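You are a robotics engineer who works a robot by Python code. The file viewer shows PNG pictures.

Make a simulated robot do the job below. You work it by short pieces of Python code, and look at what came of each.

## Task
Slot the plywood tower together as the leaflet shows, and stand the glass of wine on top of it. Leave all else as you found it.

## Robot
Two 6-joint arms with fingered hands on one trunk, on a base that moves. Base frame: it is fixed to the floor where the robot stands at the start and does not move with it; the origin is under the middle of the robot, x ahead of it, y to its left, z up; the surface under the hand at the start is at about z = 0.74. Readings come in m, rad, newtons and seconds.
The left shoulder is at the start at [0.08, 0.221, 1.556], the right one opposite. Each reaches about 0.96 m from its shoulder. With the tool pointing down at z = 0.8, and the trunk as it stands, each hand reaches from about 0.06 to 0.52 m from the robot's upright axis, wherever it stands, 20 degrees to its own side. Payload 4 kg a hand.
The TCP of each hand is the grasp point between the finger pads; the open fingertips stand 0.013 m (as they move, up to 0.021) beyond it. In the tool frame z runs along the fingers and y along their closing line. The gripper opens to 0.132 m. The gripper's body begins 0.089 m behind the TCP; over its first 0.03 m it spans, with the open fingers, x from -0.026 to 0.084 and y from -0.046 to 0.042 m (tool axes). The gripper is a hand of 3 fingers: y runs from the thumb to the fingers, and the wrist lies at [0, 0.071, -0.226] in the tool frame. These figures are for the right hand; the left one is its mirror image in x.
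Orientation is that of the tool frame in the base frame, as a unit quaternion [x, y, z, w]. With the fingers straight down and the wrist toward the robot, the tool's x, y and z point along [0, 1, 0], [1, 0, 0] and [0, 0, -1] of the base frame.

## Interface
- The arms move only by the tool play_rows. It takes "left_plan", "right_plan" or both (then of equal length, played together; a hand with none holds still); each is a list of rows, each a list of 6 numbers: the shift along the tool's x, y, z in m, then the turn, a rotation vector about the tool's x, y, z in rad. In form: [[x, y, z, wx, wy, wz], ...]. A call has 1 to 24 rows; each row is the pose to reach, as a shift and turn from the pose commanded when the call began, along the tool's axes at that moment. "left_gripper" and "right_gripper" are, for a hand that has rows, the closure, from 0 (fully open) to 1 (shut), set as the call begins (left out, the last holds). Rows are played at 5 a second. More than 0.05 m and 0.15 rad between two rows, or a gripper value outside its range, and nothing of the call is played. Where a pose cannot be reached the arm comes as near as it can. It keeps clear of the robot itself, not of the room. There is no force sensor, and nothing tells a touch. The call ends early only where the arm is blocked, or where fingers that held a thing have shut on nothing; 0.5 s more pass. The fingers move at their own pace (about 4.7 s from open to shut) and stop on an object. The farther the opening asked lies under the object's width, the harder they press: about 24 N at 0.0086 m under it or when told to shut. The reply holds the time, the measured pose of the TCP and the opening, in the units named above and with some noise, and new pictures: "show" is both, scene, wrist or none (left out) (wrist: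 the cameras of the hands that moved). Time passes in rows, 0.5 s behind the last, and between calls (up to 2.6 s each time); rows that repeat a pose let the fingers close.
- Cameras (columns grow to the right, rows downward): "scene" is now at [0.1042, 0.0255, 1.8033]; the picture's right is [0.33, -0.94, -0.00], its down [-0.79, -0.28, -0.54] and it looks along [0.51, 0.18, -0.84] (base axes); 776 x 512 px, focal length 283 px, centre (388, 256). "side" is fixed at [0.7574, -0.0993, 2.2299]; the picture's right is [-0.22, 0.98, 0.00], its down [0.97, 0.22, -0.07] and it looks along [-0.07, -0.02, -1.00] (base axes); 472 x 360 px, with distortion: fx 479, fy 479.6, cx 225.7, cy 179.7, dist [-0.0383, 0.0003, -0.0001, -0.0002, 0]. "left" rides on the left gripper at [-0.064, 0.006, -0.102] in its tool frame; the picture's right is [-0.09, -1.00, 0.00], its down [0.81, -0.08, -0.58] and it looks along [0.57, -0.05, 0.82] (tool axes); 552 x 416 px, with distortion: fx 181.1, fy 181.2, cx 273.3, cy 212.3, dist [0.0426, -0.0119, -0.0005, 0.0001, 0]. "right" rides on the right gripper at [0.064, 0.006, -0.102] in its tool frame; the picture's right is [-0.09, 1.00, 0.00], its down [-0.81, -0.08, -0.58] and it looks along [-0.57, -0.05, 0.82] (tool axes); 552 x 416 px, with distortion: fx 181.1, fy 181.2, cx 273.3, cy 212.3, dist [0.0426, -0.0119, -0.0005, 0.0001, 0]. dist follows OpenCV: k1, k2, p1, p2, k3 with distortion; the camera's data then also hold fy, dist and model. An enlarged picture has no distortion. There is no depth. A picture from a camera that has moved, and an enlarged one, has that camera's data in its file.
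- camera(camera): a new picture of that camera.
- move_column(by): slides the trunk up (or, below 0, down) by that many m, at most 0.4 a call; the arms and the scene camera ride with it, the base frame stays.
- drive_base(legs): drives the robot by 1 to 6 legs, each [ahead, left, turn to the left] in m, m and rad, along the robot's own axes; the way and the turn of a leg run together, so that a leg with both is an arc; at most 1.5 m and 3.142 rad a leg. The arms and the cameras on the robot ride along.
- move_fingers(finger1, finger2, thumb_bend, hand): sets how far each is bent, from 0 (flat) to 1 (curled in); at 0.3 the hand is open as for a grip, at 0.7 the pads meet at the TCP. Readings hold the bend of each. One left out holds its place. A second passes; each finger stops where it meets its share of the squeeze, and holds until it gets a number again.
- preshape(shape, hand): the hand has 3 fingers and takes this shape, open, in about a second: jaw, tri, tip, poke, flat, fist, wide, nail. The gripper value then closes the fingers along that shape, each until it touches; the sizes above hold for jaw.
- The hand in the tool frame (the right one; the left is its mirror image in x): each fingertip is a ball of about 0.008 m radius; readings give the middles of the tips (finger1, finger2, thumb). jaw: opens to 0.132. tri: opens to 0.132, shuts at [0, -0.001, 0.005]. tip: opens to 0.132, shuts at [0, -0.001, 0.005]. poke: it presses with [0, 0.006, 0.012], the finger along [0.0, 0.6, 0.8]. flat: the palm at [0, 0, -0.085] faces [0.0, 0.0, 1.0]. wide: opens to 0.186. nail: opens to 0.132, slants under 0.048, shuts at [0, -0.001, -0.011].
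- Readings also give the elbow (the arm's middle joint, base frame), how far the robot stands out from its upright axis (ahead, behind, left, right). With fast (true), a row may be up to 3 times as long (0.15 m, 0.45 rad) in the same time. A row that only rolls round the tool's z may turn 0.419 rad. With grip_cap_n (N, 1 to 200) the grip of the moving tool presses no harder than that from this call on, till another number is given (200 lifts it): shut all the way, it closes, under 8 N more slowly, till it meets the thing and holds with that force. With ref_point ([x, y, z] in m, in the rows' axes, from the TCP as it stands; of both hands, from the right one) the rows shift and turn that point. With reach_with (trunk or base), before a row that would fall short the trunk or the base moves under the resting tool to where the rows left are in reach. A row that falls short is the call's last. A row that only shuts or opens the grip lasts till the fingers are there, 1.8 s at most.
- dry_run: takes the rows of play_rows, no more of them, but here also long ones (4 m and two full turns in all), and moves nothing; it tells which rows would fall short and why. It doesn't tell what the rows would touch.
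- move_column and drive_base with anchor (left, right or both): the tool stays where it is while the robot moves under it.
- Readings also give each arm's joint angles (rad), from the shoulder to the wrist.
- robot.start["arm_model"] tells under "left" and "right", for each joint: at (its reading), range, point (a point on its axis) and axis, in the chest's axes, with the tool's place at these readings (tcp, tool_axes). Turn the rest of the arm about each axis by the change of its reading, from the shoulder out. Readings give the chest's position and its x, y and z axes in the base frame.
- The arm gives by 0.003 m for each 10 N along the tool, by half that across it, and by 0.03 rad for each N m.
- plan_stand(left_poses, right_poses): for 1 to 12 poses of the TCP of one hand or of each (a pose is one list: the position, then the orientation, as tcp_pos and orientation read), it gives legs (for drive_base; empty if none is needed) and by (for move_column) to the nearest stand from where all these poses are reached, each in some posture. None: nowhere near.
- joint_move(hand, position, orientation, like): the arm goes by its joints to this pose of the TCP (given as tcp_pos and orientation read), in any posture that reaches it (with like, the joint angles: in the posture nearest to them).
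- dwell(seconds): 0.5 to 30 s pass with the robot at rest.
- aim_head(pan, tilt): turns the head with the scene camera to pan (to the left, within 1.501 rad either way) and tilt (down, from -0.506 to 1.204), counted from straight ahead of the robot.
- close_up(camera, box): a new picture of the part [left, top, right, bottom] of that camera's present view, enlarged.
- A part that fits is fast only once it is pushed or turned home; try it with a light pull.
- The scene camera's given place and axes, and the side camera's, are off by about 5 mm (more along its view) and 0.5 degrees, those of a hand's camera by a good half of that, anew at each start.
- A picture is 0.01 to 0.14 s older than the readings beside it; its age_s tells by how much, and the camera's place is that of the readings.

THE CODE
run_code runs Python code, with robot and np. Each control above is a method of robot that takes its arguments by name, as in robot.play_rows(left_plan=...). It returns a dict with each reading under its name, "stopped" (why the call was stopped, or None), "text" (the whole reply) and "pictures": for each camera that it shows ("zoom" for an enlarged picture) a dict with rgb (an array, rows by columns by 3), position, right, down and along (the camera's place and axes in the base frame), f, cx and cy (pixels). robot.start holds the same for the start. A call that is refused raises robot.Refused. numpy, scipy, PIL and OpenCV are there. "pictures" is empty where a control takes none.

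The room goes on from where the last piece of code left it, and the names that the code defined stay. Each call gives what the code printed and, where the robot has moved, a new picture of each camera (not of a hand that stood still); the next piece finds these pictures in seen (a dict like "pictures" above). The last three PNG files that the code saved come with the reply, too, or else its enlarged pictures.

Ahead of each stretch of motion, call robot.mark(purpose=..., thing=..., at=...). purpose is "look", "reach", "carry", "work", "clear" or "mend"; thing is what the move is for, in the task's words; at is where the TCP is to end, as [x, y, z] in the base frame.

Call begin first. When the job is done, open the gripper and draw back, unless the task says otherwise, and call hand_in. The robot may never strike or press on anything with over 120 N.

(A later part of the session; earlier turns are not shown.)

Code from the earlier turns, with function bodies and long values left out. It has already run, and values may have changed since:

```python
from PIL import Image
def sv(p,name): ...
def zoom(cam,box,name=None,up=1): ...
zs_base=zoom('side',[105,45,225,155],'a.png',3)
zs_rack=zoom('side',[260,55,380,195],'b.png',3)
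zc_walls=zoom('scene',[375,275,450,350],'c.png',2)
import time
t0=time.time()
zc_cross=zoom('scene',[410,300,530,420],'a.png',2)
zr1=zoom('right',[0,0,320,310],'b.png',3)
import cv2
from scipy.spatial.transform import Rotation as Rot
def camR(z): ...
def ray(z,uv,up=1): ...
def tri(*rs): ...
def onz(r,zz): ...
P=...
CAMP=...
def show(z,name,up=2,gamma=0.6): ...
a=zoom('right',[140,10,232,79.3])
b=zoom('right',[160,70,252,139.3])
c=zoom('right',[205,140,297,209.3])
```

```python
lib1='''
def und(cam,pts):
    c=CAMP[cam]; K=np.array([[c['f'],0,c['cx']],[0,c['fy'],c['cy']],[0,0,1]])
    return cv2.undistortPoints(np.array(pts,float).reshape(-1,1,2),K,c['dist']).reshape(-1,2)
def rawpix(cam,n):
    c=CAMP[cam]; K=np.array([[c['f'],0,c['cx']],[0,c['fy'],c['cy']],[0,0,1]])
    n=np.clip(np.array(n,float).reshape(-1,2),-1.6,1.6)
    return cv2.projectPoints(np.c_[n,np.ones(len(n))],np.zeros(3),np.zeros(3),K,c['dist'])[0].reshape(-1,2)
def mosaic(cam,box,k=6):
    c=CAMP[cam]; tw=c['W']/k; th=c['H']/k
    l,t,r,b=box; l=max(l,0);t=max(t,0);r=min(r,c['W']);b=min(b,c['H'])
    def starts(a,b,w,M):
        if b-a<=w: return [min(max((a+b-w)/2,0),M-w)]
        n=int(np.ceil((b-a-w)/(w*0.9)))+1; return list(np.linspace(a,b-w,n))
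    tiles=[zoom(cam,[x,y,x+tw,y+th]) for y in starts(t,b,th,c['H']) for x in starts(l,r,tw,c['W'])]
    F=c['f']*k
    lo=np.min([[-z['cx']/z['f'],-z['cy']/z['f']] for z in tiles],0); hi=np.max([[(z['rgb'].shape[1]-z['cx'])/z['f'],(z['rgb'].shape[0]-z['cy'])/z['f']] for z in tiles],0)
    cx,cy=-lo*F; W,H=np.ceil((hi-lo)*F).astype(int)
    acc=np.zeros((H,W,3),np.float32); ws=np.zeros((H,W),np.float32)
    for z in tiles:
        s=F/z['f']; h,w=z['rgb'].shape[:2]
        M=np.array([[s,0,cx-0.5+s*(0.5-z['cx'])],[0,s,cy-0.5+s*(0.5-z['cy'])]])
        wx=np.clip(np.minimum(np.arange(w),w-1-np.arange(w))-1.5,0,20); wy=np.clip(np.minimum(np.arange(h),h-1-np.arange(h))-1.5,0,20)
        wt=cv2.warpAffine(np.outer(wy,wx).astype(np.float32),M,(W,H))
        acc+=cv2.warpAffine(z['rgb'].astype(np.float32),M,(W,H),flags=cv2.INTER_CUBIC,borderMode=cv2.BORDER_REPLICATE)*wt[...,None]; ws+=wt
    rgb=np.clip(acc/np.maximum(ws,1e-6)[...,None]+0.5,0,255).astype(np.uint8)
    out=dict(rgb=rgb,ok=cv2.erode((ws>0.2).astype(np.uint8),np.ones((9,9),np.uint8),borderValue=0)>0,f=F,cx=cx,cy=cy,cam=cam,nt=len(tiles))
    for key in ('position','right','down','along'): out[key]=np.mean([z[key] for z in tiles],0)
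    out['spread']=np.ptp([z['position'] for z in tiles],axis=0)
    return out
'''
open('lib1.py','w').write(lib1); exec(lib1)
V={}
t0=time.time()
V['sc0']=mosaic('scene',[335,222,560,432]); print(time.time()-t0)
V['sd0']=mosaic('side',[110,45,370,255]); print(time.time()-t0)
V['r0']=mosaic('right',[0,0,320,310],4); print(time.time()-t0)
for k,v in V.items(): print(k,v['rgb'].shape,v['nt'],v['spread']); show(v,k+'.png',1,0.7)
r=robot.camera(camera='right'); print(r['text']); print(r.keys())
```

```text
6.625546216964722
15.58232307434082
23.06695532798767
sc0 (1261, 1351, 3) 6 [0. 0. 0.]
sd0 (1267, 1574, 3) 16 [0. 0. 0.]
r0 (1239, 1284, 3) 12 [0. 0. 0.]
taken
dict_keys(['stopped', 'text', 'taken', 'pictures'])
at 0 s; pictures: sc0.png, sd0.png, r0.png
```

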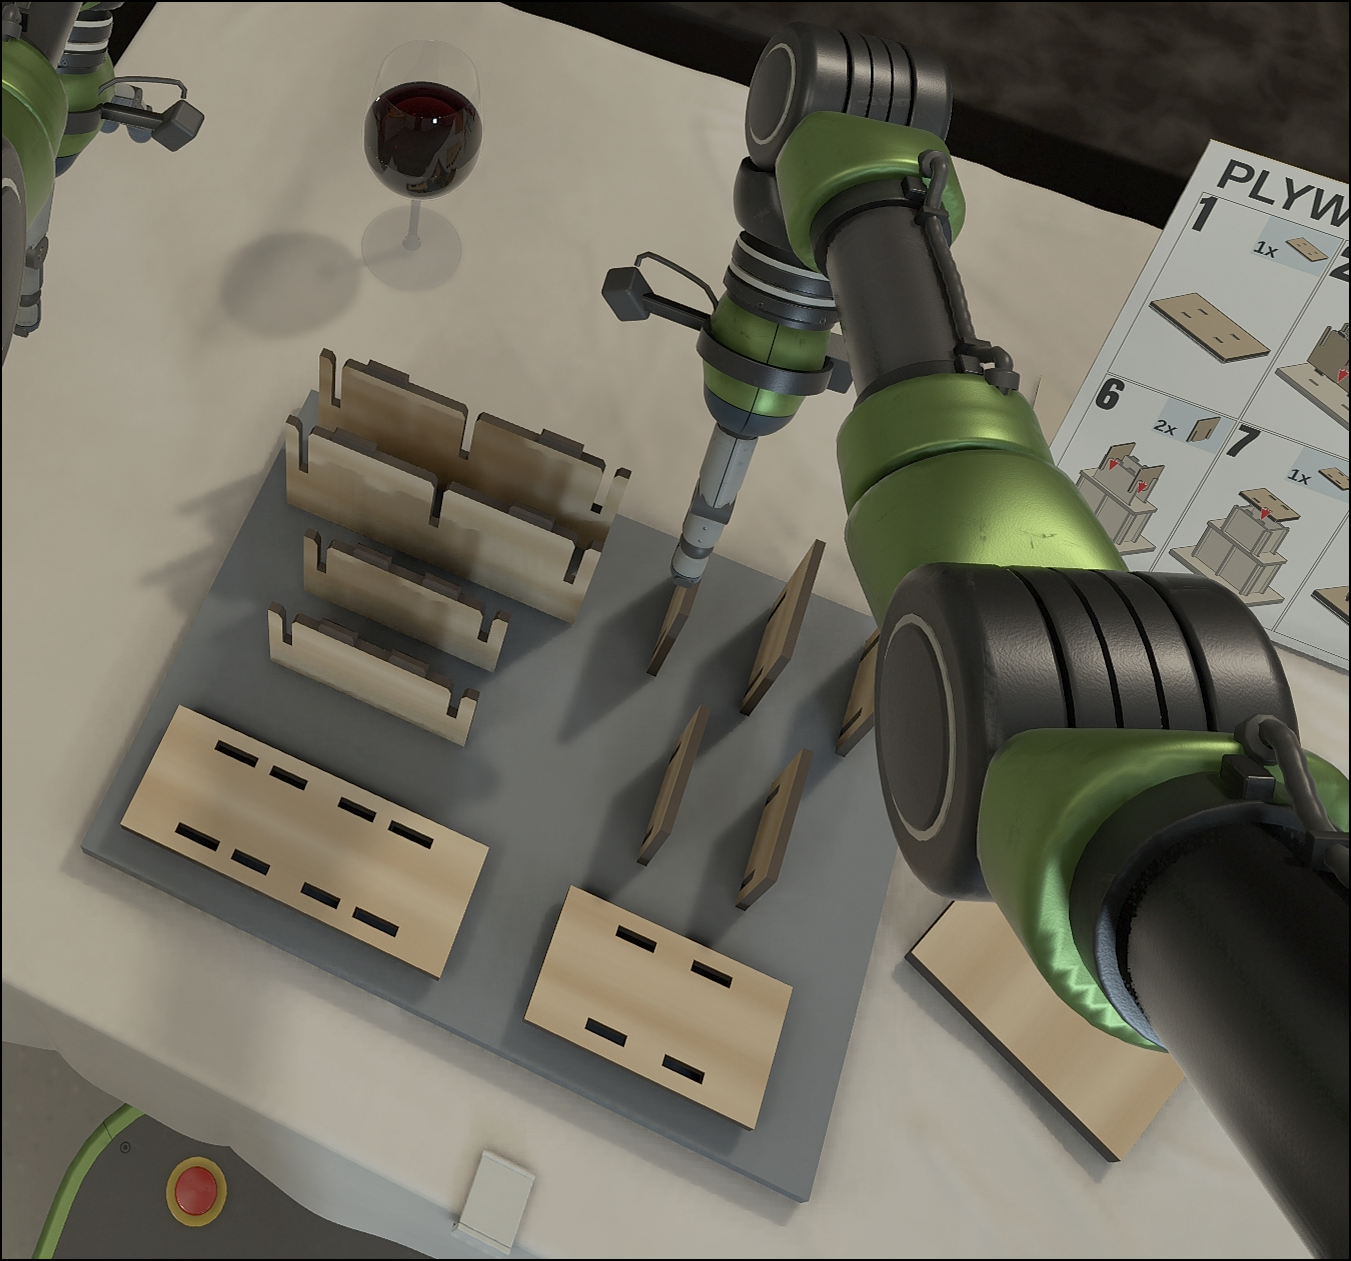

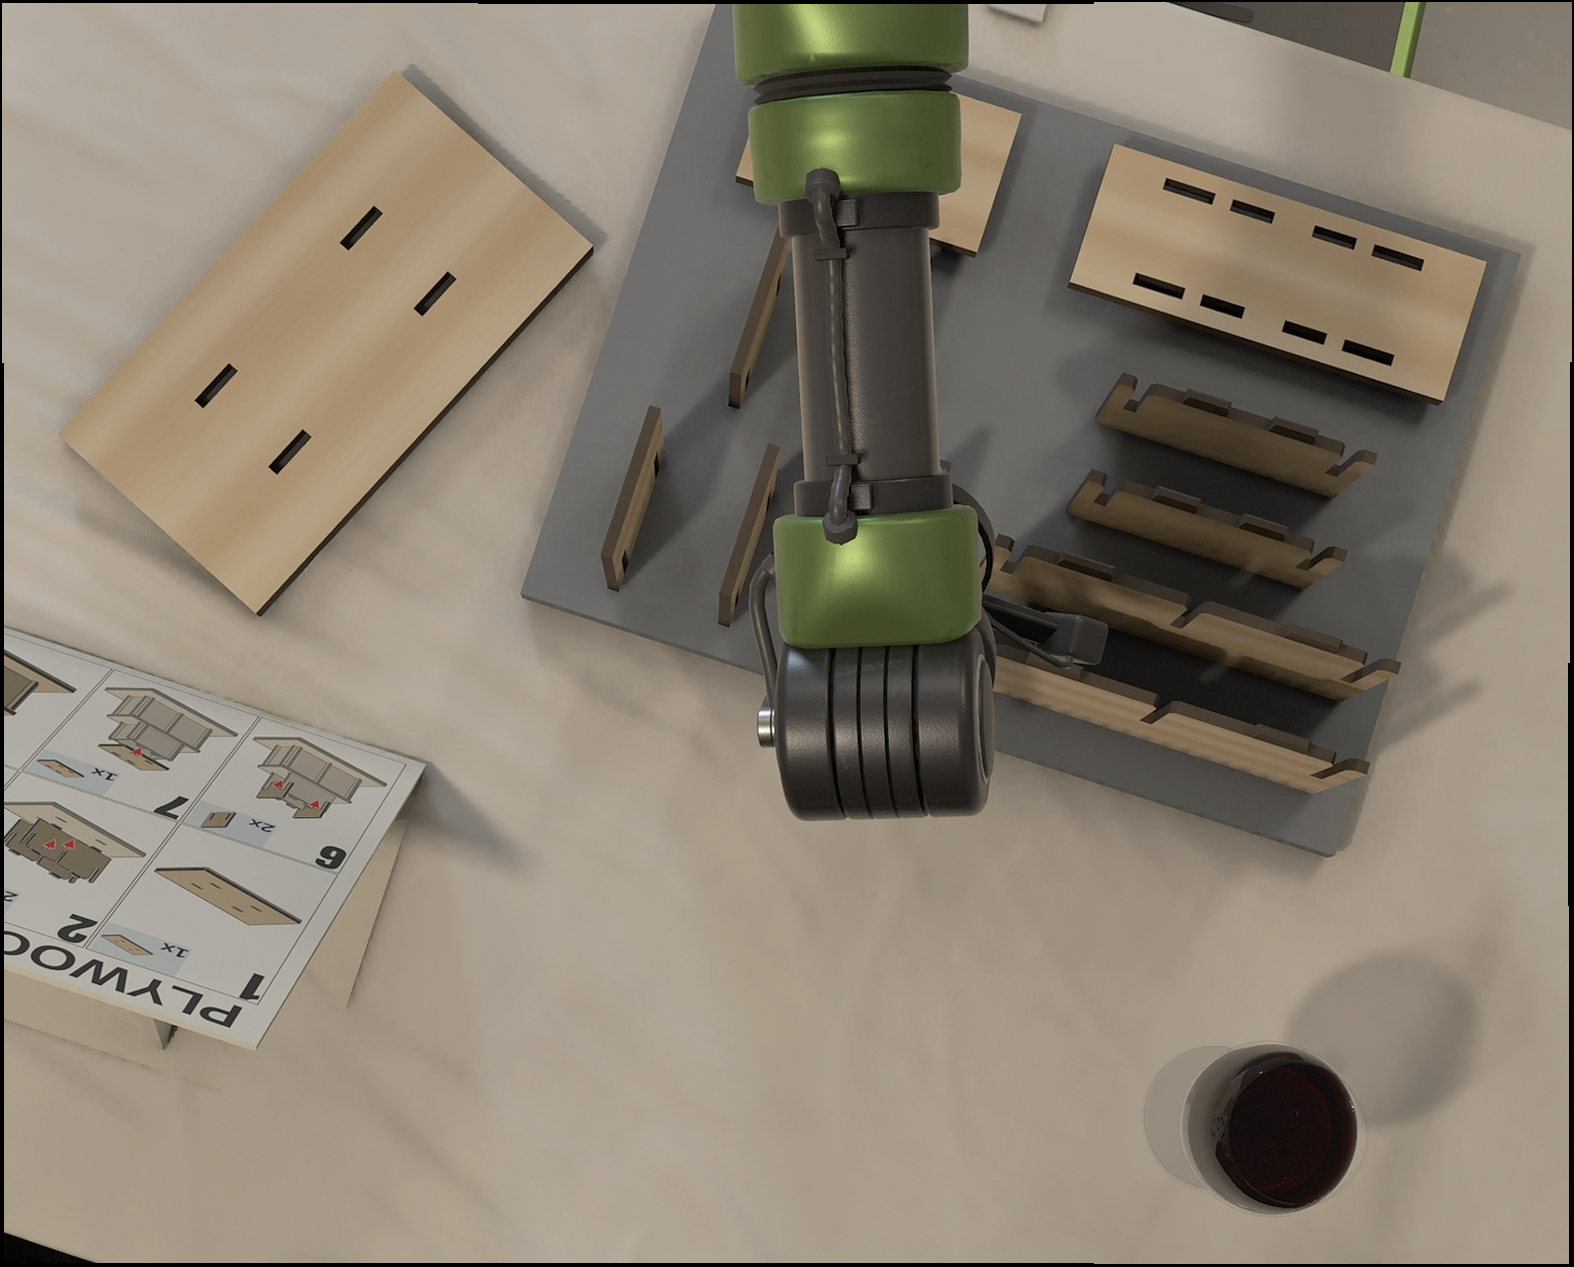

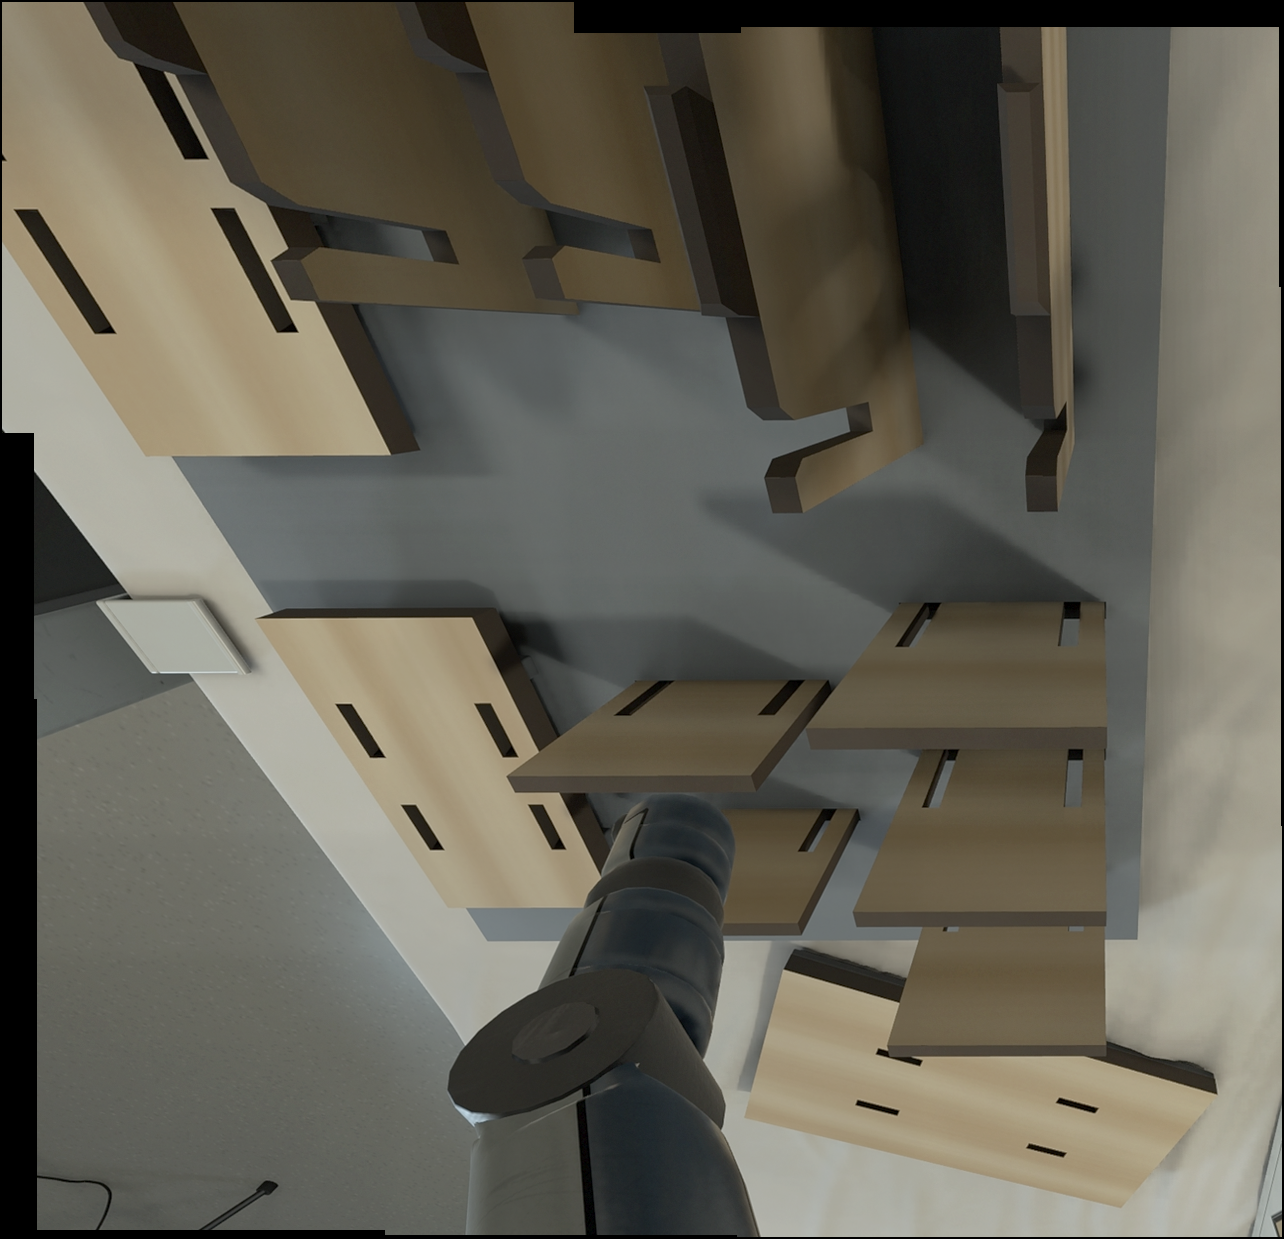

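```python
lib2='''
from scipy.ndimage import map_coordinates, gaussian_filter1d
from scipy.spatial import cKDTree
def mkT(p,R=np.eye(3)):
    T=np.eye(4);T[:3,:3]=R;T[:3,3]=p;return T
def rv(w): return cv2.Rodrigues(np.array(w,float))[0]
def expT(d): return mkT(d[:3],rv(d[3:6]))
def logT(T): return np.r_[T[:3,3],Rot.from_matrix(T[:3,:3]).as_rotvec()]
def inv(T): return mkT(-T[:3,:3].T@T[:3,3],T[:3,:3].T)
def Rz(a): return rv([0,0,a])
def ap(T,X): return X@T[:3,:3].T+T[:3,3]
def givenT(z): return mkT(z['position'],camR(z))
def mm(T):
    d=logT(T); return 'mm[%.2f %.2f %.2f] deg[%.2f %.2f %.2f]'%(*(d[:3]*1000),*np.degrees(d[3:]))
def wp(T):
    e=Rot.from_matrix(T[:3,:3]).as_euler('ZYX',degrees=True); return '[%.4f %.4f %.4f] yaw %.2f p %.2f r %.2f'%(*T[:3,3],*e)
def loop(pts): return [(pts[i],pts[(i+1)%len(pts)]) for i in range(len(pts))]
def rect(u,v,l,w,z): return [(u-l/2,v-w/2,z),(u+l/2,v-w/2,z),(u+l/2,v+w/2,z),(u-l/2,v+w/2,z)]
def plate(L,W,T,slots,sv,sw):
    a=rect(0,0,L,W,0);b=rect(0,0,L,W,-T);E=loop(a)+loop(b)+list(zip(a,b))
    for su,sl in slots:
        for i in(-1,1):
            for j in(-1,1): E+=loop(rect(i*su,j*sv,sl,sw,0))
    return E,[((-L/2,-W/2,-T),(L/2,W/2,0))]
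def prism(poly,t):
    a=[(u,-t/2,w) for u,w in poly];b=[(u,t/2,w) for u,w in poly]; return loop(a)+loop(b)+list(zip(a,b))
def wall(L,H,t,sl,nw,nd,c,cd,tu,tl,th,tb,tc,tch):
    poly=[(L/2,H),(L/2,0),(-L/2,0),(-L/2,H)];B=[((-L/2,-t/2,0),(L/2,t/2,H-nd))];x=-L/2
    for s in sl:
        poly+=[(s-nw/2-c,H),(s-nw/2,H-cd),(s-nw/2,H-nd),(s+nw/2,H-nd),(s+nw/2,H-cd),(s+nw/2+c,H)]
        B.append(((x,-t/2,0),(s-nw/2,t/2,H-cd)));B.append(((x+(c if x>-L/2 else 0),-t/2,0),(s-nw/2-c,t/2,H)));x=s+nw/2
    B.append(((x,-t/2,0),(L/2,t/2,H-cd)));B.append(((x+c,-t/2,0),(L/2,t/2,H)))
    E=prism(poly,t)
    if tu:
        for u in(-tu,tu):
            for z0,h in((H,th),(0,-tb)):
                s=np.sign(h);a=rect(u,0,tl,t,z0);b=rect(u,0,tl,t,z0+h-s*tch);cc=rect(u,0,tl-2*tc,t-2*tc,z0+h)
                E+=list(zip(a,b))+loop(b)+list(zip(b,cc))+loop(cc)
                zz=sorted([z0-s*0.005,z0+h-s*tch]);B.append(((u-tl/2,-t/2,zz[0]),(u+tl/2,t/2,zz[1])))
                zz=sorted([z0-s*0.005,z0+h]);B.append(((u-tl/2+tc,-t/2+tc,zz[0]),(u+tl/2-tc,t/2-tc,zz[1])))
    return E,B
def cross(W,H,t,sv,nw,nd,c,cd):
    E,B=wall(W,H,t,[-sv,sv],nw,nd,c,cd,0,0,0,0,0,0)
    f=lambda p:(p[0],p[1],-p[2])      # origin: middle of the top edge
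    return [(f(a),f(b)) for a,b in E],[((a[0],a[1],-b[2]),(b[0],b[1],-a[2])) for a,b in B]
TYPES={
'base':(['Lb','Wb','Tb','tuL','slL','sv','sw'],lambda L,W,T,a,b,sv,sw:plate(L,W,T,[(a,b)],sv,sw)),
'deck':(['Ld','Wd','Td','tuL','slLd','tuS','slS','sv','swd'],lambda L,W,T,a,b,c,d,sv,sw:plate(L,W,T,[(a,b),(c,d)],sv,sw)),
'roof':(['Lr','Wd','Tr','tuS','slSr','sv','swd'],lambda L,W,T,a,b,sv,sw:plate(L,W,T,[(a,b)],sv,sw)),
'rack':(['Lk','Wk','Tk'],lambda L,W,T:plate(L,W,T,[],0,0)),
'LW':(['Ll','Hl','t','nuL','nw','ndL','c','cd','tuL','tlL','th','tbL','tc','tch'],lambda L,H,t,nu,*a:wall(L,H,t,[-nu,0,nu],*a)),
'SW':(['Ls','Hs','t','nuS','nw','ndS','c','cd','tuS','tlS','th','tbS','tc','tch'],lambda L,H,t,nu,*a:wall(L,H,t,[-nu,nu],*a)),
'CL':(['Wc','HcL','t','sv','nw','ndcL','c','cd'],cross),
'CS':(['Wc','HcS','t','sv','nw','ndcS','c','cd'],cross)}
_gc={}
def geom(ty,P):
    names,fn=TYPES[ty]; key=(ty,)+tuple(float(P[n][0]) for n in names)
    if key not in _gc:
        if len(_gc)>3000:_gc.clear()
        E,B=fn(*key[1:]); _gc[key]=(np.array(E,float),np.array(B,float))
    return _gc[key]
# a chain is a list of 4x4 matrices and names of 6-vectors
def ev(chain,P):
    T=np.eye(4)
    for c in chain: T=T@(expT(P[c]) if isinstance(c,str) else c)
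    return T
def cn(chain): return [c for c in chain if isinstance(c,str)]
def addp(name,val,sig):
    P[name]=np.atleast_1d(np.array(val,float)); PRI[name]=(P[name].copy(),np.broadcast_to(np.array(sig,float),P[name].shape).copy())
def add6(name,sp,sr): addp(name,np.zeros(6),np.r_[np.broadcast_to(sp,3),np.broadcast_to(sr,3)])
def proj(v,Xc): return np.c_[v['f']*Xc[:,0]/Xc[:,2]+v['cx'],v['f']*Xc[:,1]/Xc[:,2]+v['cy']]
def occluded(Xw,C,v,P,eps=0.00012):
    occ=np.zeros(len(Xw),bool)
    for nm,(ty,ch) in v['parts'].items():
        Ti=inv(ev(ch,P)); X=ap(Ti,Xw); D=ap(Ti,C)-X; D[np.abs(D)<1e-12]=1e-12
        for lo,hi in geom(ty,P)[1]:
            t1=(lo+eps-X)/D;t2=(hi-eps-X)/D
            tn=np.minimum(t1,t2).max(1);tf=np.maximum(t1,t2).min(1)
            occ|=(tf>np.maximum(tn,0))&(tn<1)
    return occ
def samples(v,P,step=6,margin=3):
    Tc=ev(v['chain'],P);Ti=inv(Tc);H,W=v['rgb'].shape[:2];out={}
    for nm,(ty,ch) in v['parts'].items():
        Tp=ev(ch,P);E=geom(ty,P)[0];A=ap(Ti@Tp,E[:,0]);B=ap(Ti@Tp,E[:,1])
        ei=[];ss=[]
        for i in range(len(E)):
            a,b=A[i],B[i];s0,s1=0.,1.;zn=0.03
            if a[2]<zn and b[2]<zn: continue
            if a[2]<zn:s0=(zn-a[2])/(b[2]-a[2])
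            if b[2]<zn:s1=(zn-a[2])/(b[2]-a[2])
            a2=a+s0*(b-a);b2=a+s1*(b-a);L=v['f']*np.linalg.norm(a2[:2]/a2[2]-b2[:2]/b2[2])
            if L<2*margin+1: continue
            n=max(1,int((L-2*margin)/step));q=(margin+(np.arange(n)+.5)*(L-2*margin)/n)/L
            s=q*a2[2]/(q*a2[2]+(1-q)*b2[2]);ei.append(np.full(n,i));ss.append(s0+s*(s1-s0))
        if not ei: continue
        ei=np.concatenate(ei);ss=np.concatenate(ss);D=B[ei]-A[ei];Xc=A[ei]+ss[:,None]*D;uv=proj(v,Xc)
        m=(uv[:,0]>2)&(uv[:,0]<W-2)&(uv[:,1]>2)&(uv[:,1]<H-2)
        m[m]=v['ok'][uv[m,1].astype(int),uv[m,0].astype(int)]
        m[m]=~occluded(ap(Tc,Xc[m]),Tc[:3,3],v,P)
        if not m.any(): continue
        tg=proj(v,Xc[m]+1e-4*D[m])-uv[m];tg/=np.linalg.norm(tg,axis=1)[:,None]
        out[nm]=dict(ei=ei[m],s=ss[m],uv=uv[m],tg=tg)
    return out
def measure(v,P,R=5,only=None,thr=2.5,step=6,sep=3.5):
    S=samples(v,P,step);dense=samples(v,P,1.5,0.5)
    if only is None or 'obs' not in v: v['obs']={}
    if not S: return
    duv=np.concatenate([d['uv'] for d in dense.values()]);dtg=np.concatenate([d['tg'] for d in dense.values()]);tree=cKDTree(duv)
    for nm,d in S.items():
        if (only is not None and nm not in only) or nm in v.get('skip',()): continue
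        uv,tg=d['uv'],d['tg'];n=np.c_[-tg[:,1],tg[:,0]];N=len(uv)
        lo=np.full(N,-R*1.);hi=np.full(N,R*1.);good=np.ones(N,bool)
        for i,nb in enumerate(tree.query_ball_point(uv,max(2*R,sep)+1)):
            q=duv[nb]-uv[i];k=(np.abs(q@tg[i])<1.6)&(np.abs(dtg[nb]@tg[i])>0.6);o=q[k]@n[i];o=o[np.abs(o)>0.6]
            if len(o):
                if np.abs(o).min()<sep: good[i]=False
                if (o>0).any():hi[i]=min(R,o[o>0].min()/2)
                if (o<0).any():lo[i]=max(-R,o[o<0].max()/2)
        r=np.arange(-R-4,R+4.01,0.5);al=np.arange(-2,2.1,1.)
        pts=uv[:,None,None,:]+r[None,:,None,None]*n[:,None,None,:]+al[None,None,:,None]*tg[:,None,None,:]-0.5
        pr=np.stack([map_coordinates(v['rgb'][...,c],[pts[...,1],pts[...,0]],order=1,mode='nearest',output=np.float32).mean(2) for c in range(3)],-1)
        g=np.linalg.norm(gaussian_filter1d(pr,1.6,axis=1,order=1),axis=2)*2
        pk=np.zeros_like(g,bool);pk[:,1:-1]=(g[:,1:-1]>=g[:,:-2])&(g[:,1:-1]>g[:,2:])
        sc=np.where(pk&(r[None]>=lo[:,None])&(r[None]<=hi[:,None])&(g>thr),g*np.exp(-0.5*(r[None]/R)**2),0)
        j=np.clip(sc.argmax(1),1,len(r)-2);I=np.arange(N);good&=sc[I,j]>0
        a,b,c=g[I,j-1],g[I,j],g[I,j+1];off=r[j]+0.25*(a-c)/np.minimum(a-2*b+c,-1e-6)
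        v['obs'].pop(nm,None)
        if good.sum()>=3: v['obs'][nm]=dict(ei=d['ei'][good],s=d['s'][good],n=n[good],uv=(uv+off[:,None]*n)[good],w=np.clip(b[good]/8,0.3,1),tot=N)
def blocks(views,only=None,pts=False):
    Bl=[]
    for vn in views:
        v=V[vn]
        for nm,o in (v.get('pts',{}) if pts else v.get('obs',{})).items():
            if only is not None and nm not in only: continue
            ty,ch=v['parts'][nm]
            if pts:
                def fn(P,v=v,o=o,ch=ch):
                    D={k:x[0] for k,x in P.items() if len(x)==1}
                    X=np.array([eval(e,{},D) for e,_ in o],float);return (proj(v,ap(inv(ev(v['chain'],P))@ev(ch,P),X))-np.array([u for _,u in o])).ravel()/1.5
                w=np.ones(2*len(o))
            else:
                def fn(P,v=v,o=o,ty=ty,ch=ch):
                    E=geom(ty,P)[0][o['ei']];X=E[:,0]+o['s'][:,None]*(E[:,1]-E[:,0])
                    return ((proj(v,ap(inv(ev(v['chain'],P))@ev(ch,P),X))-o['uv'])*o['n']).sum(1)
                cnt=np.bincount(o['ei'])[o['ei']]
                w=o['w']/np.sqrt(0.3**2+cnt*0.15**2)*v.get('wt',1)
            Bl.append((vn,nm,fn,list(dict.fromkeys(cn(v['chain'])+cn(ch)+TYPES[ty][0])),w))
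    return Bl
COV={}
def solve(Bl,free=None,it=4,c=1.0):
    names=list(dict.fromkeys(n for b in Bl for n in b[3] if free is None or n in free))
    ix={};k=0
    for n in names: ix[n]=np.arange(k,k+len(P[n]));k+=len(P[n])
    for _ in range(it):
        Hh=np.zeros((k,k));g=np.zeros(k)
        for n in names:
            m,s=PRI[n];Hh[ix[n],ix[n]]+=1/s**2;g[ix[n]]+=(P[n]-m)/s**2
        for vn,nm,fn,dep,w in Bl:
            dep=[n for n in dep if n in ix]
            if not dep: continue
            r=fn(P);J=[]
            for n in dep:
                for i in range(len(P[n])):
                    o=P[n][i];P[n][i]=o+1e-6;J.append((fn(P)-r)/1e-6);P[n][i]=o
            J=np.array(J).T;ww=w**2/(1+(r/c)**2)**(2 if c<=1 else 1);I=np.concatenate([ix[n] for n in dep])
            Hh[np.ix_(I,I)]+=J.T@(J*ww[:,None]);g[I]+=J.T@(ww*r)
        C=np.linalg.inv(Hh);d=-C@g
        for n in names:P[n]=P[n]+d[ix[n]]
    for n in names: COV[n]=np.sqrt(np.diag(C)[ix[n]])
def report(Bl):
    o={}
    for vn,nm,fn,dep,w in Bl:
        r=fn(P);o.setdefault(vn,[]).append('%s %d/%d %.2f'%(nm,(np.abs(r)<1).sum(),V[vn].get('obs',{}).get(nm,{}).get('tot',len(r)),np.median(np.abs(r))))
    for k,x in o.items(): print(k,'; '.join(x))
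def fit(views,Rs=(6,3,2),free=None,only=None,allviews=None,quiet=False):
    for R in Rs:
        for vn in views: measure(V[vn],P,R,only)
        Bl=blocks(allviews or views,only);solve(Bl,free,3,max(R/2.5,1.0))
    if not quiet: report([b for b in Bl if b[0] in views])
def overlay(vn,name,crop=None,up=1,gamma=0.65,only=None,step=None):
    v=V[vn];a=(255*(v['rgb']/255.)**gamma).astype(np.uint8);a[~v['ok']]=a[~v['ok']]//4*3
    S=samples(v,P,step or 5/up,0.5)
    if isinstance(crop,(str,tuple)):
        uv=np.concatenate([S[k]['uv'] for k in ([crop] if isinstance(crop,str) else crop) if k in S]);crop=[*np.maximum(uv.min(0)-25,0).astype(int),*(uv.max(0)+25).astype(int)]
    l,t,r,b=crop if crop is not None else (0,0,a.shape[1],a.shape[0])
    a=cv2.resize(np.ascontiguousarray(a[t:b,l:r]),None,fx=up,fy=up,interpolation=cv2.INTER_CUBIC if up>=1 else cv2.INTER_AREA)
    cols=[(255,0,0),(0,255,0),(0,255,255),(255,0,255),(255,255,0),(60,120,255)]
    for i,(nm,d) in enumerate(S.items()):
        if only is not None and nm not in only: continue
        q=((d['uv']-[l,t])*up).astype(int);m=(q[:,0]>=0)&(q[:,1]>=0)&(q[:,0]<a.shape[1])&(q[:,1]<a.shape[0]);a[q[m,1],q[m,0]]=cols[i%6]
    if name: Image.fromarray(a).save(name)
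    return a
def maskpoly(v,poly):
    m=np.ones(v['ok'].shape,np.uint8);cv2.fillPoly(m,[np.array(poly,np.int32)],0);v['ok']&=m>0
'''
open('lib2.py','w').write(lib2); exec(lib2)
P={};PRI={}
for k,(val,s) in dict(Lb=(260,3),Wb=(140,3),Tb=(12,4),tuL=(56,2),slL=(26.3,1),sv=(26,1),sw=(6.3,.5),Ld=(200,3),Wd=(76,2),Td=(9,3),slLd=(26.5,1),tuS=(22,2),slS=(22,2),swd=(6.5,.5),Lr=(130,3),Tr=(9,3),slSr=(22,2),Lk=(440,30),Wk=(320,30),Tk=(12,4),Ll=(200,3),Hl=(120,5),t=(6,.3),nuL=(88,3),nw=(6.3,.5),ndL=(60,5),c=(2.5,1),cd=(4,2),tlL=(26,1),th=(8,3),tbL=(9,4),tc=(1.2,.5),tch=(2.5,1),Ls=(130,5),Hs=(90,5),nuS=(54,3),ndS=(45,5),tlS=(22,2),tbS=(8,3),Wc=(76,2),HcL=(120,4),ndcL=(60,5),HcS=(90,4),ndcS=(45,5)).items(): addp(k,val/1000,s/1000)
def vT(v): return ev(v['chain'],P) if 'chain' in v else givenT(v)
def vray(v,uv):
    T=vT(v);d=T[:3,:3]@np.array([(uv[0]-v['cx'])/v['f'],(uv[1]-v['cy'])/v['f'],1]);return T[:3,3],d/np.linalg.norm(d)
yk=np.radians(85)
# local u along +y(base) and v along -x for the long parts; for the cross walls u along +x, v along +y
init=dict(base=('base',[0.457,-0.367,0.755],np.radians(-29)),deck=('deck',[0.318,0.106,0.776],yk),roof=('roof',[0.299,-0.109,0.776],yk),rack=('rack',[0.42,0.0,0.752],yk),
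LW1=('LW',[0.515,0.089,0.752],yk),LW2=('LW',[0.566,0.085,0.752],yk),SW1=('SW',[0.412,0.098,0.752],yk),SW2=('SW',[0.463,0.094,0.752],yk),
CL1=('CL',[0.523,-0.066,0.865],yk-np.pi/2),CL2=('CL',[0.518,-0.125,0.865],yk-np.pi/2),CL3=('CL',[0.513,-0.184,0.865],yk-np.pi/2),CS1=('CS',[0.411,-0.087,0.835],yk-np.pi/2),CS2=('CS',[0.406,-0.146,0.835],yk-np.pi/2))
PARTS={}
for k,(ty,p,y) in init.items():
    add6(k+'0',0.02,[0.002,0.002,0.05] if ty in('base','deck','roof','rack') else [0.01,0.003,0.05]); PARTS[k]=(ty,[mkT(p,Rz(y)),k+'0'])
for k in ('base0','rack0'): PRI[k][1][3:5]=0.0003
add6('side',[0.005,0.005,0.012],0.009);add6('scene',[0.005,0.005,0.01],0.009);add6('HEr',0.003,0.005)
V['sd0']['chain']=[givenT(V['sd0']),'side'];V['sc0']['chain']=[givenT(V['sc0']),'scene']
add6('n_r0',0.0004,0.001);V['r0']['chain']=[givenT(V['r0']),'n_r0','HEr']
for v in V.values(): v['parts']=dict(PARTS)
V['sd0']['pts']=dict(base=[('-Lb/2,-Wb/2,0',(397,70)),('-Lb/2,Wb/2,0',(594,245)),('Lb/2,Wb/2,0',(258,613)),('Lb/2,-Wb/2,0',(58,434))],
deck=[('-Ld/2,Wd/2,0',(1115,144)),('Ld/2,Wd/2,0',(1486,262)),('Ld/2,-Wd/2,0',(1443,400)),('-Ld/2,-Wd/2,0',(1070,283))],
roof=[('Lr/2,Wd/2,0',(1021,114)),('Lr/2,-Wd/2,0',(977,252)),('-Lr/2,-Wd/2,0',(737,177))],
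rack=[('-Lk/2,-Wk/2,0',(522,594)),('Lk/2,-Wk/2,0',(1334,854)),('Lk/2,Wk/2,0',(1521,255))],
LW1=[('Ll/2,-t/2,Hl',(1397,675)),('Ll/2,-t/2,0',(1347,700)),('-Ll/2,t/2,Hl',(999,535))],LW2=[('Ll/2,-t/2,Hl',(1366,774)),('Ll/2,-t/2,0',(1319,793))],
SW1=[('Ls/2,-t/2,Hs',(1374,465)),('Ls/2,-t/2,0',(1335,496)),('-Ls/2,t/2,Hs',(1123,373)),('-Ls/2,-t/2,0',(1096,420))],SW2=[('Ls/2,-t/2,Hs',(1344,562)),('Ls/2,-t/2,0',(1306,588)),('-Ls/2,t/2,Hs',(1092,470)),('-Ls/2,-t/2,0',(1067,512))],
CL2=[('-Wc/2,t/2,0',(779,448)),('-Wc/2,-t/2,0',(767,444))],CL3=[('-Wc/2,t/2,0',(661,410)),('-Wc/2,-t/2,0',(649,406)),('Wc/2,-t/2,0',(601,555))],CS2=[('Wc/2,-t/2,0',(730,370))])
V['sc0']['pts']=dict(base=[('-Lb/2,-Wb/2,0',(1121,1160)),('-Lb/2,Wb/2,0',(912,951))],
deck=[('-Ld/2,Wd/2,0',(440,977)),('Ld/2,Wd/2,0',(121,824)),('Ld/2,-Wd/2,0',(180,706)),('-Ld/2,-Wd/2,0',(489,847))],
roof=[('Lr/2,Wd/2,0',(525,1018)),('Lr/2,-Wd/2,0',(571,886)),('-Lr/2,-Wd/2,0',(792,987)),('-Lr/2,Wd/2,0',(754,1129))],
rack=[('-Lk/2,Wk/2,0',(808,1198)),('Lk/2,Wk/2,0',(81,847)),('Lk/2,-Wk/2,0',(313,391))],
LW1=[('Ll/2,t/2,Hl',(285,423)),('Ll/2,t/2,0',(288,502)),('-Ll/2,t/2,0',(573,625)),('-Ll/2,t/2,Hl',(600,552))],LW2=[('Ll/2,t/2,Hl',(320,356)),('-Ll/2,t/2,Hl',(629,480))],
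SW1=[('Ls/2,t/2,Hs',(268,610)),('Ls/2,t/2,0',(271,659)),('-Ls/2,t/2,Hs',(477,702)),('-Ls/2,t/2,0',(464,746))],SW2=[('Ls/2,t/2,Hs',(303,537)),('Ls/2,t/2,0',(305,589)),('-Ls/2,t/2,Hs',(507,623)),('-Ls/2,t/2,0',(494,672))],
CL1=[('-Wc/2,-t/2,0',(687,617))],CL2=[('Wc/2,-t/2,0',(825,543)),('-Wc/2,-t/2,0',(791,660))],CS1=[('Wc/2,-t/2,0',(710,707)),('-Wc/2,-t/2,0',(668,833))],CS2=[('Wc/2,-t/2,0',(813,752)),('-Wc/2,-t/2,0',(776,882))])
V['r0']['pts']=dict(base=[('-Lb/2,-Wb/2,0',(745,1117)),('-Lb/2,Wb/2,0',(784,969)),('Lb/2,Wb/2,0',(1217,1095)),('Lb/2,-Wb/2,0',(1121,1207)),('-Lb/2,Wb/2,-Tb',(794,950))],
deck=[('-Ld/2,Wd/2,0',(146,456)),('-Ld/2,-Wd/2,0',(391,454)),('-Ld/2,-Wd/2,-Td',(419,450))],
roof=[('Lr/2,Wd/2,0',(257,619)),('Lr/2,-Wd/2,0',(472,618)),('-Lr/2,Wd/2,0',(448,907)),('Lr/2,-Wd/2,-Tr',(497,608))],
rack=[('-Lk/2,Wk/2,0',(488,941)),('-Lk/2,-Wk/2,0',(1137,939))],
LW1=[('-Ll/2,t/2,Hl',(772,513)),('-Ll/2,-t/2,Hl',(802,513)),('-Ll/2,-t/2,0',(923,444)),('-nuL-nw/2,-t/2,Hl-ndL',(873,431)),('-nuL+nw/2,-t/2,Hl-ndL',(868,402)),('-nuL+nw/2,-t/2,Hl-cd',(794,420)),('-nuL+nw/2+c,-t/2,Hl',(779,407)),('-nuL-nw/2-c,-t/2,Hl',(795,477)),('-nuL-nw/2,-t/2,Hl-cd',(802,459)),('-tuL-tlL/2,-t/2,Hl',(759,317)),('-tuL+tlL/2,-t/2,Hl',(713,103)),('-tuL+tlL/2,-t/2,Hl+th-tch',(686,86)),('-tuL+tlL/2,t/2,Hl+th-tch',(644,86)),('-tuL+tlL/2-tc,-t/2+tc,Hl+th',(671,95)),('-tuL-tlL/2+tc,-t/2+tc,Hl+th',(721,304))],LW2=[('-Ll/2,t/2,Hl',(1028,511)),('-Ll/2,-t/2,Hl',(1058,511))],
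SW1=[('-Ls/2,t/2,Hs',(290,299)),('-Ls/2,-t/2,0',(579,315)),('-nuS-nw/2,-t/2,Hs-ndS',(458,264)),('-nuS+nw/2,-t/2,Hs-ndS',(445,230))],SW2=[('-Ls/2,t/2,Hs',(536,298))],
CL1=[('-Wc/2,t/2,0',(807,730)),('Wc/2,t/2,0',(1107,727)),('Wc/2,-t/2,0',(1107,748)),('sv+nw/2,t/2,-HcL+ndcL',(1079,646))],CL2=[('-Wc/2,t/2,0',(854,912)),('Wc/2,t/2,0',(1106,911))],CL3=[('-Wc/2,t/2,0',(888,1046)),('Wc/2,t/2,0',(1106,1045))],
CS1=[('-Wc/2,t/2,0',(507,776)),('Wc/2,t/2,0',(751,775)),('sv+nw/2,t/2,-HcS+ndcS',(776,714))],CS2=[('Wc/2,t/2,0',(798,923))])
maskpoly(V['sd0'],[(728,0),(975,0),(968,200),(945,200),(957,480),(1000,520),(1000,590),(1115,615),(1112,672),(1060,674),(1000,650),(1000,830),(750,830),(745,560),(790,480),(790,240),(745,200)])
maskpoly(V['sc0'],[(665,585),(700,592),(765,435),(830,390),(838,540),(880,630),(868,700),(885,830),(930,895),(980,905),(1010,960),(1080,1035),(1165,1058),(1290,1260),(1351,1260),(1351,0),(740,0),(695,340),(708,430)])
maskpoly(V['r0'],[(440,1080),(535,975),(580,900),(610,820),(645,790),(705,790),(740,840),(728,900),(730,1000),(735,1120),(765,1239),(460,1239)])
Bl=blocks(list(V),pts=True);solve(Bl,it=8,c=5);report(Bl)
def dims(): print({k:(round(x[0]*1000,2),round(COV.get(k,[np.nan])[0]*1000,2)) for k,x in P.items() if len(x)==1}.__repr__().replace('np.float64',''))
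dims()
for k in('side','scene','HEr'):print(k,P[k],COV[k])
t0=time.time();fit(list(V),(4,3,2,2));print(time.time()-t0);dims()
for k in('side','scene','HEr'):print(k,P[k],COV[k])
for k,(ty,ch) in PARTS.items(): print(k,wp(ev(ch,P)))
for k in V: overlay(k,k+'.png',step=3)
```

```text
sc0 base 4/4 0.35; deck 8/8 0.11; roof 8/8 0.14; rack 6/6 0.60; LW1 7/8 0.28; LW2 4/4 0.56; SW1 8/8 0.26; SW2 8/8 0.35; CL1 2/2 0.50; CL2 4/4 0.22; CS1 4/4 0.16; CS2 4/4 0.09
sd0 base 8/8 0.45; deck 8/8 0.33; roof 6/6 0.09; rack 6/6 0.38; LW1 5/6 0.52; LW2 3/4 0.63; SW1 8/8 0.20; SW2 8/8 0.26; CL2 4/4 0.19; CL3 6/6 0.13; CS2 2/2 0.47
r0 base 10/10 0.12; deck 6/6 0.17; roof 8/8 0.24; rack 4/4 0.29; LW1 30/30 0.17; LW2 4/4 0.05; SW1 8/8 0.19; SW2 2/2 0.05; CL1 8/8 0.04; CL2 4/4 0.17; CL3 4/4 0.05; CS1 6/6 0.12; CS2 2/2 0.22
{'Lb': ((259.96), (1.27)), 'Wb': ((140.14), (0.83)), 'Tb': ((14.58), (1.18)), 'tuL': ((56.26), (0.4)), 'slL': ((26.3), (1.0)), 'sv': ((26.18), (0.46)), 'sw': ((6.3), (0.5)), 'Ld': ((199.83), (1.0)), 'Wd': ((75.93), (0.46)), 'Td': ((11.06), (0.72)), 'slLd': ((26.5), (1.0)), 'tuS': ((22.0), (2.0)), 'slS': ((22.0), (2.0)), 'swd': ((6.5), (0.5)), 'Lr': ((129.71), (0.72)), 'Tr': ((12.1), (0.83)), 'slSr': ((22.0), (2.0)), 'Lk': ((439.51), (2.09)), 'Wk': ((329.65), (1.58)), 'Tk': ((12.0), (4.0)), 'Ll': ((200.21), (0.98)), 'Hl': ((117.96), (1.56)), 't': ((5.88), (0.14)), 'nuL': ((88.17), (0.47)), 'nw': ((6.42), (0.2)), 'ndL': ((60.47), (1.28)), 'c': ((2.5), (0.2)), 'cd': ((5.79), (0.62)), 'tlL': ((25.96), (0.27)), 'th': ((11.19), (0.44)), 'tbL': ((9.0), (4.0)), 'tc': ((1.38), (0.12)), 'tch': ((2.46), (0.4)), 'Ls': ((129.95), (0.68)), 'Hs': ((89.16), (1.0)), 'nuS': ((53.0), (0.4)), 'ndS': ((45.18), (0.65)), 'tlS': ((22.0), (2.0)), 'tbS': ((8.0), (3.0)), 'Wc': ((75.87), (0.44)), 'HcL':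 ((119.99), (3.24)), 'ndcL': ((60.01), (3.41)), 'HcS': ((89.91), (3.17)), 'ndcS': ((45.14), (3.23))}
side [ 0.0044 -0.0028 -0.0063 -0.0038 -0.0043 -0.0007] [0.0035 0.0036 0.0058 0.0026 0.0024 0.0037]
scene [ 0.0018  0.0003 -0.0047  0.0051  0.0058  0.0028] [0.0035 0.0036 0.0046 0.0035 0.0034 0.0035]
HEr [ 0.0005 -0.0016  0.0016  0.0029 -0.0023 -0.0014] [0.0024 0.0024 0.0024 0.0022 0.0028 0.0033]
sc0 base 112/136 0.09; deck 338/341 0.08; roof 200/244 0.07; rack 403/444 0.07; LW1 233/280 0.09; LW2 191/228 0.10; SW1 114/165 0.08; SW2 120/169 0.08; CL1 22/37 0.04; CL2 71/93 0.05; CL3 34/36 0.09; CS1 61/72 0.08; CS2 67/73 0.06
sd0 base 438/439 0.07; deck 327/382 0.06; roof 68/68 0.08; rack 462/489 0.10; LW1 188/247 0.08; LW2 162/208 0.09; SW1 126/187 0.06; SW2 133/184 0.08; CL2 64/74 0.05; CL3 71/77 0.04; CS2 64/71 0.10
r0 base 210/236 0.10; deck 284/294 0.09; roof 282/294 0.09; rack 235/235 0.06; LW1 285/429 0.08; LW2 238/378 0.14; SW1 191/330 0.07; SW2 138/242 0.07; CL1 183/213 0.12; CL2 201/217 0.07; CL3 128/136 0.09; CS1 167/171 0.11; CS2 85/85 0.08
5.335219860076904
{'Lb': ((259.75), (1.11)), 'Wb': ((140.0), (0.61)), 'Tb': ((15.81), (0.19)), 'tuL': ((55.96), (0.24)), 'slL': ((26.54), (0.16)), 'sv': ((25.98), (0.11)), 'sw': ((6.21), (0.07)), 'Ld': ((199.95), (0.86)), 'Wd': ((76.03), (0.33)), 'Td': ((11.94), (0.12)), 'slLd': ((26.61), (0.12)), 'tuS': ((21.99), (0.1)), 'slS': ((22.58), (0.12)), 'swd': ((6.25), (0.04)), 'Lr': ((129.99), (0.56)), 'Tr': ((11.9), (0.11)), 'slSr': ((22.5), (0.13)), 'Lk': ((439.78), (1.89)), 'Wk': ((329.88), (1.42)), 'Tk': ((17.5), (0.59)), 'Ll': ((199.92), (0.86)), 'Hl': ((119.79), (0.58)), 't': ((5.98), (0.03)), 'nuL': ((87.95), (0.38)), 'nw': ((6.43), (0.03)), 'ndL': ((60.32), (0.29)), 'c': ((2.46), (0.02)), 'cd': ((6.17), (0.09)), 'tlL': ((26.01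), (0.12)), 'th': ((11.42), (0.06)), 'tbL': ((9.0), (4.0)), 'tc': ((1.38), (0.02)), 'tch': ((2.44), (0.09)), 'Ls': ((130.0), (0.56)), 'Hs': ((89.76), (0.41)), 'nuS': ((52.98), (0.23)), 'ndS': ((45.35), (0.2)), 'tlS': ((22.04), (0.12)), 'tbS': ((8.0), (3.0)), 'Wc': ((76.01), (0.33)), 'HcL': ((119.77), (3.13)), 'ndcL': ((60.36), (3.13)), 'HcS': ((89.8), (3.13)), 'ndcS': ((45.31), (3.13))}
side [ 0.0009 -0.0005 -0.0022 -0.002  -0.0013 -0.0025] [0.0024 0.0023 0.0055 0.0006 0.0007 0.0036]
scene [-0.002   0.0025 -0.0017  0.0062  0.0089 -0.0009] [0.0026 0.0023 0.0043 0.0008 0.002  0.003 ]
HEr [ 0.0003 -0.001   0.0011  0.0034 -0.0013 -0.0015] [0.0022 0.0023 0.0023 0.0011 0.0022 0.003 ]
base [0.4606 -0.3678 0.7595] yaw -29.00 p -0.00 r -0.00
deck [0.3217 0.1039 0.7826] yaw 84.95 p -0.01 r 0.01
roof [0.3028 -0.1102 0.7825] yaw 84.98 p 0.01 r 0.02
rack [0.4224 -0.0054 0.7605] yaw 84.96 p -0.00 r 0.00
LW1 [0.5157 0.0868 0.7607] yaw 84.98 p -0.02 r 0.02
LW2 [0.5655 0.0823 0.7607] yaw 84.98 p -0.01 r -0.01
SW1 [0.4162 0.0955 0.7607] yaw 84.99 p 0.00 r -0.01
SW2 [0.4659 0.0911 0.7607] yaw 84.99 p -0.00 r 0.02
CL1 [0.5270 -0.0698 0.8679] yaw -5.03 p -0.06 r 0.05
CL2 [0.5218 -0.1295 0.8678] yaw -5.06 p -0.00 r 0.02
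CL3 [0.5165 -0.1892 0.8679] yaw -5.04 p 0.04 r -0.02
CS1 [0.4149 -0.0900 0.8378] yaw -5.05 p 0.02 r 0.03
CS2 [0.4096 -0.1497 0.8379] yaw -5.05 p 0.02 r -0.00
at 0 s; pictures: sc0.png, sd0.png, r0.png
```

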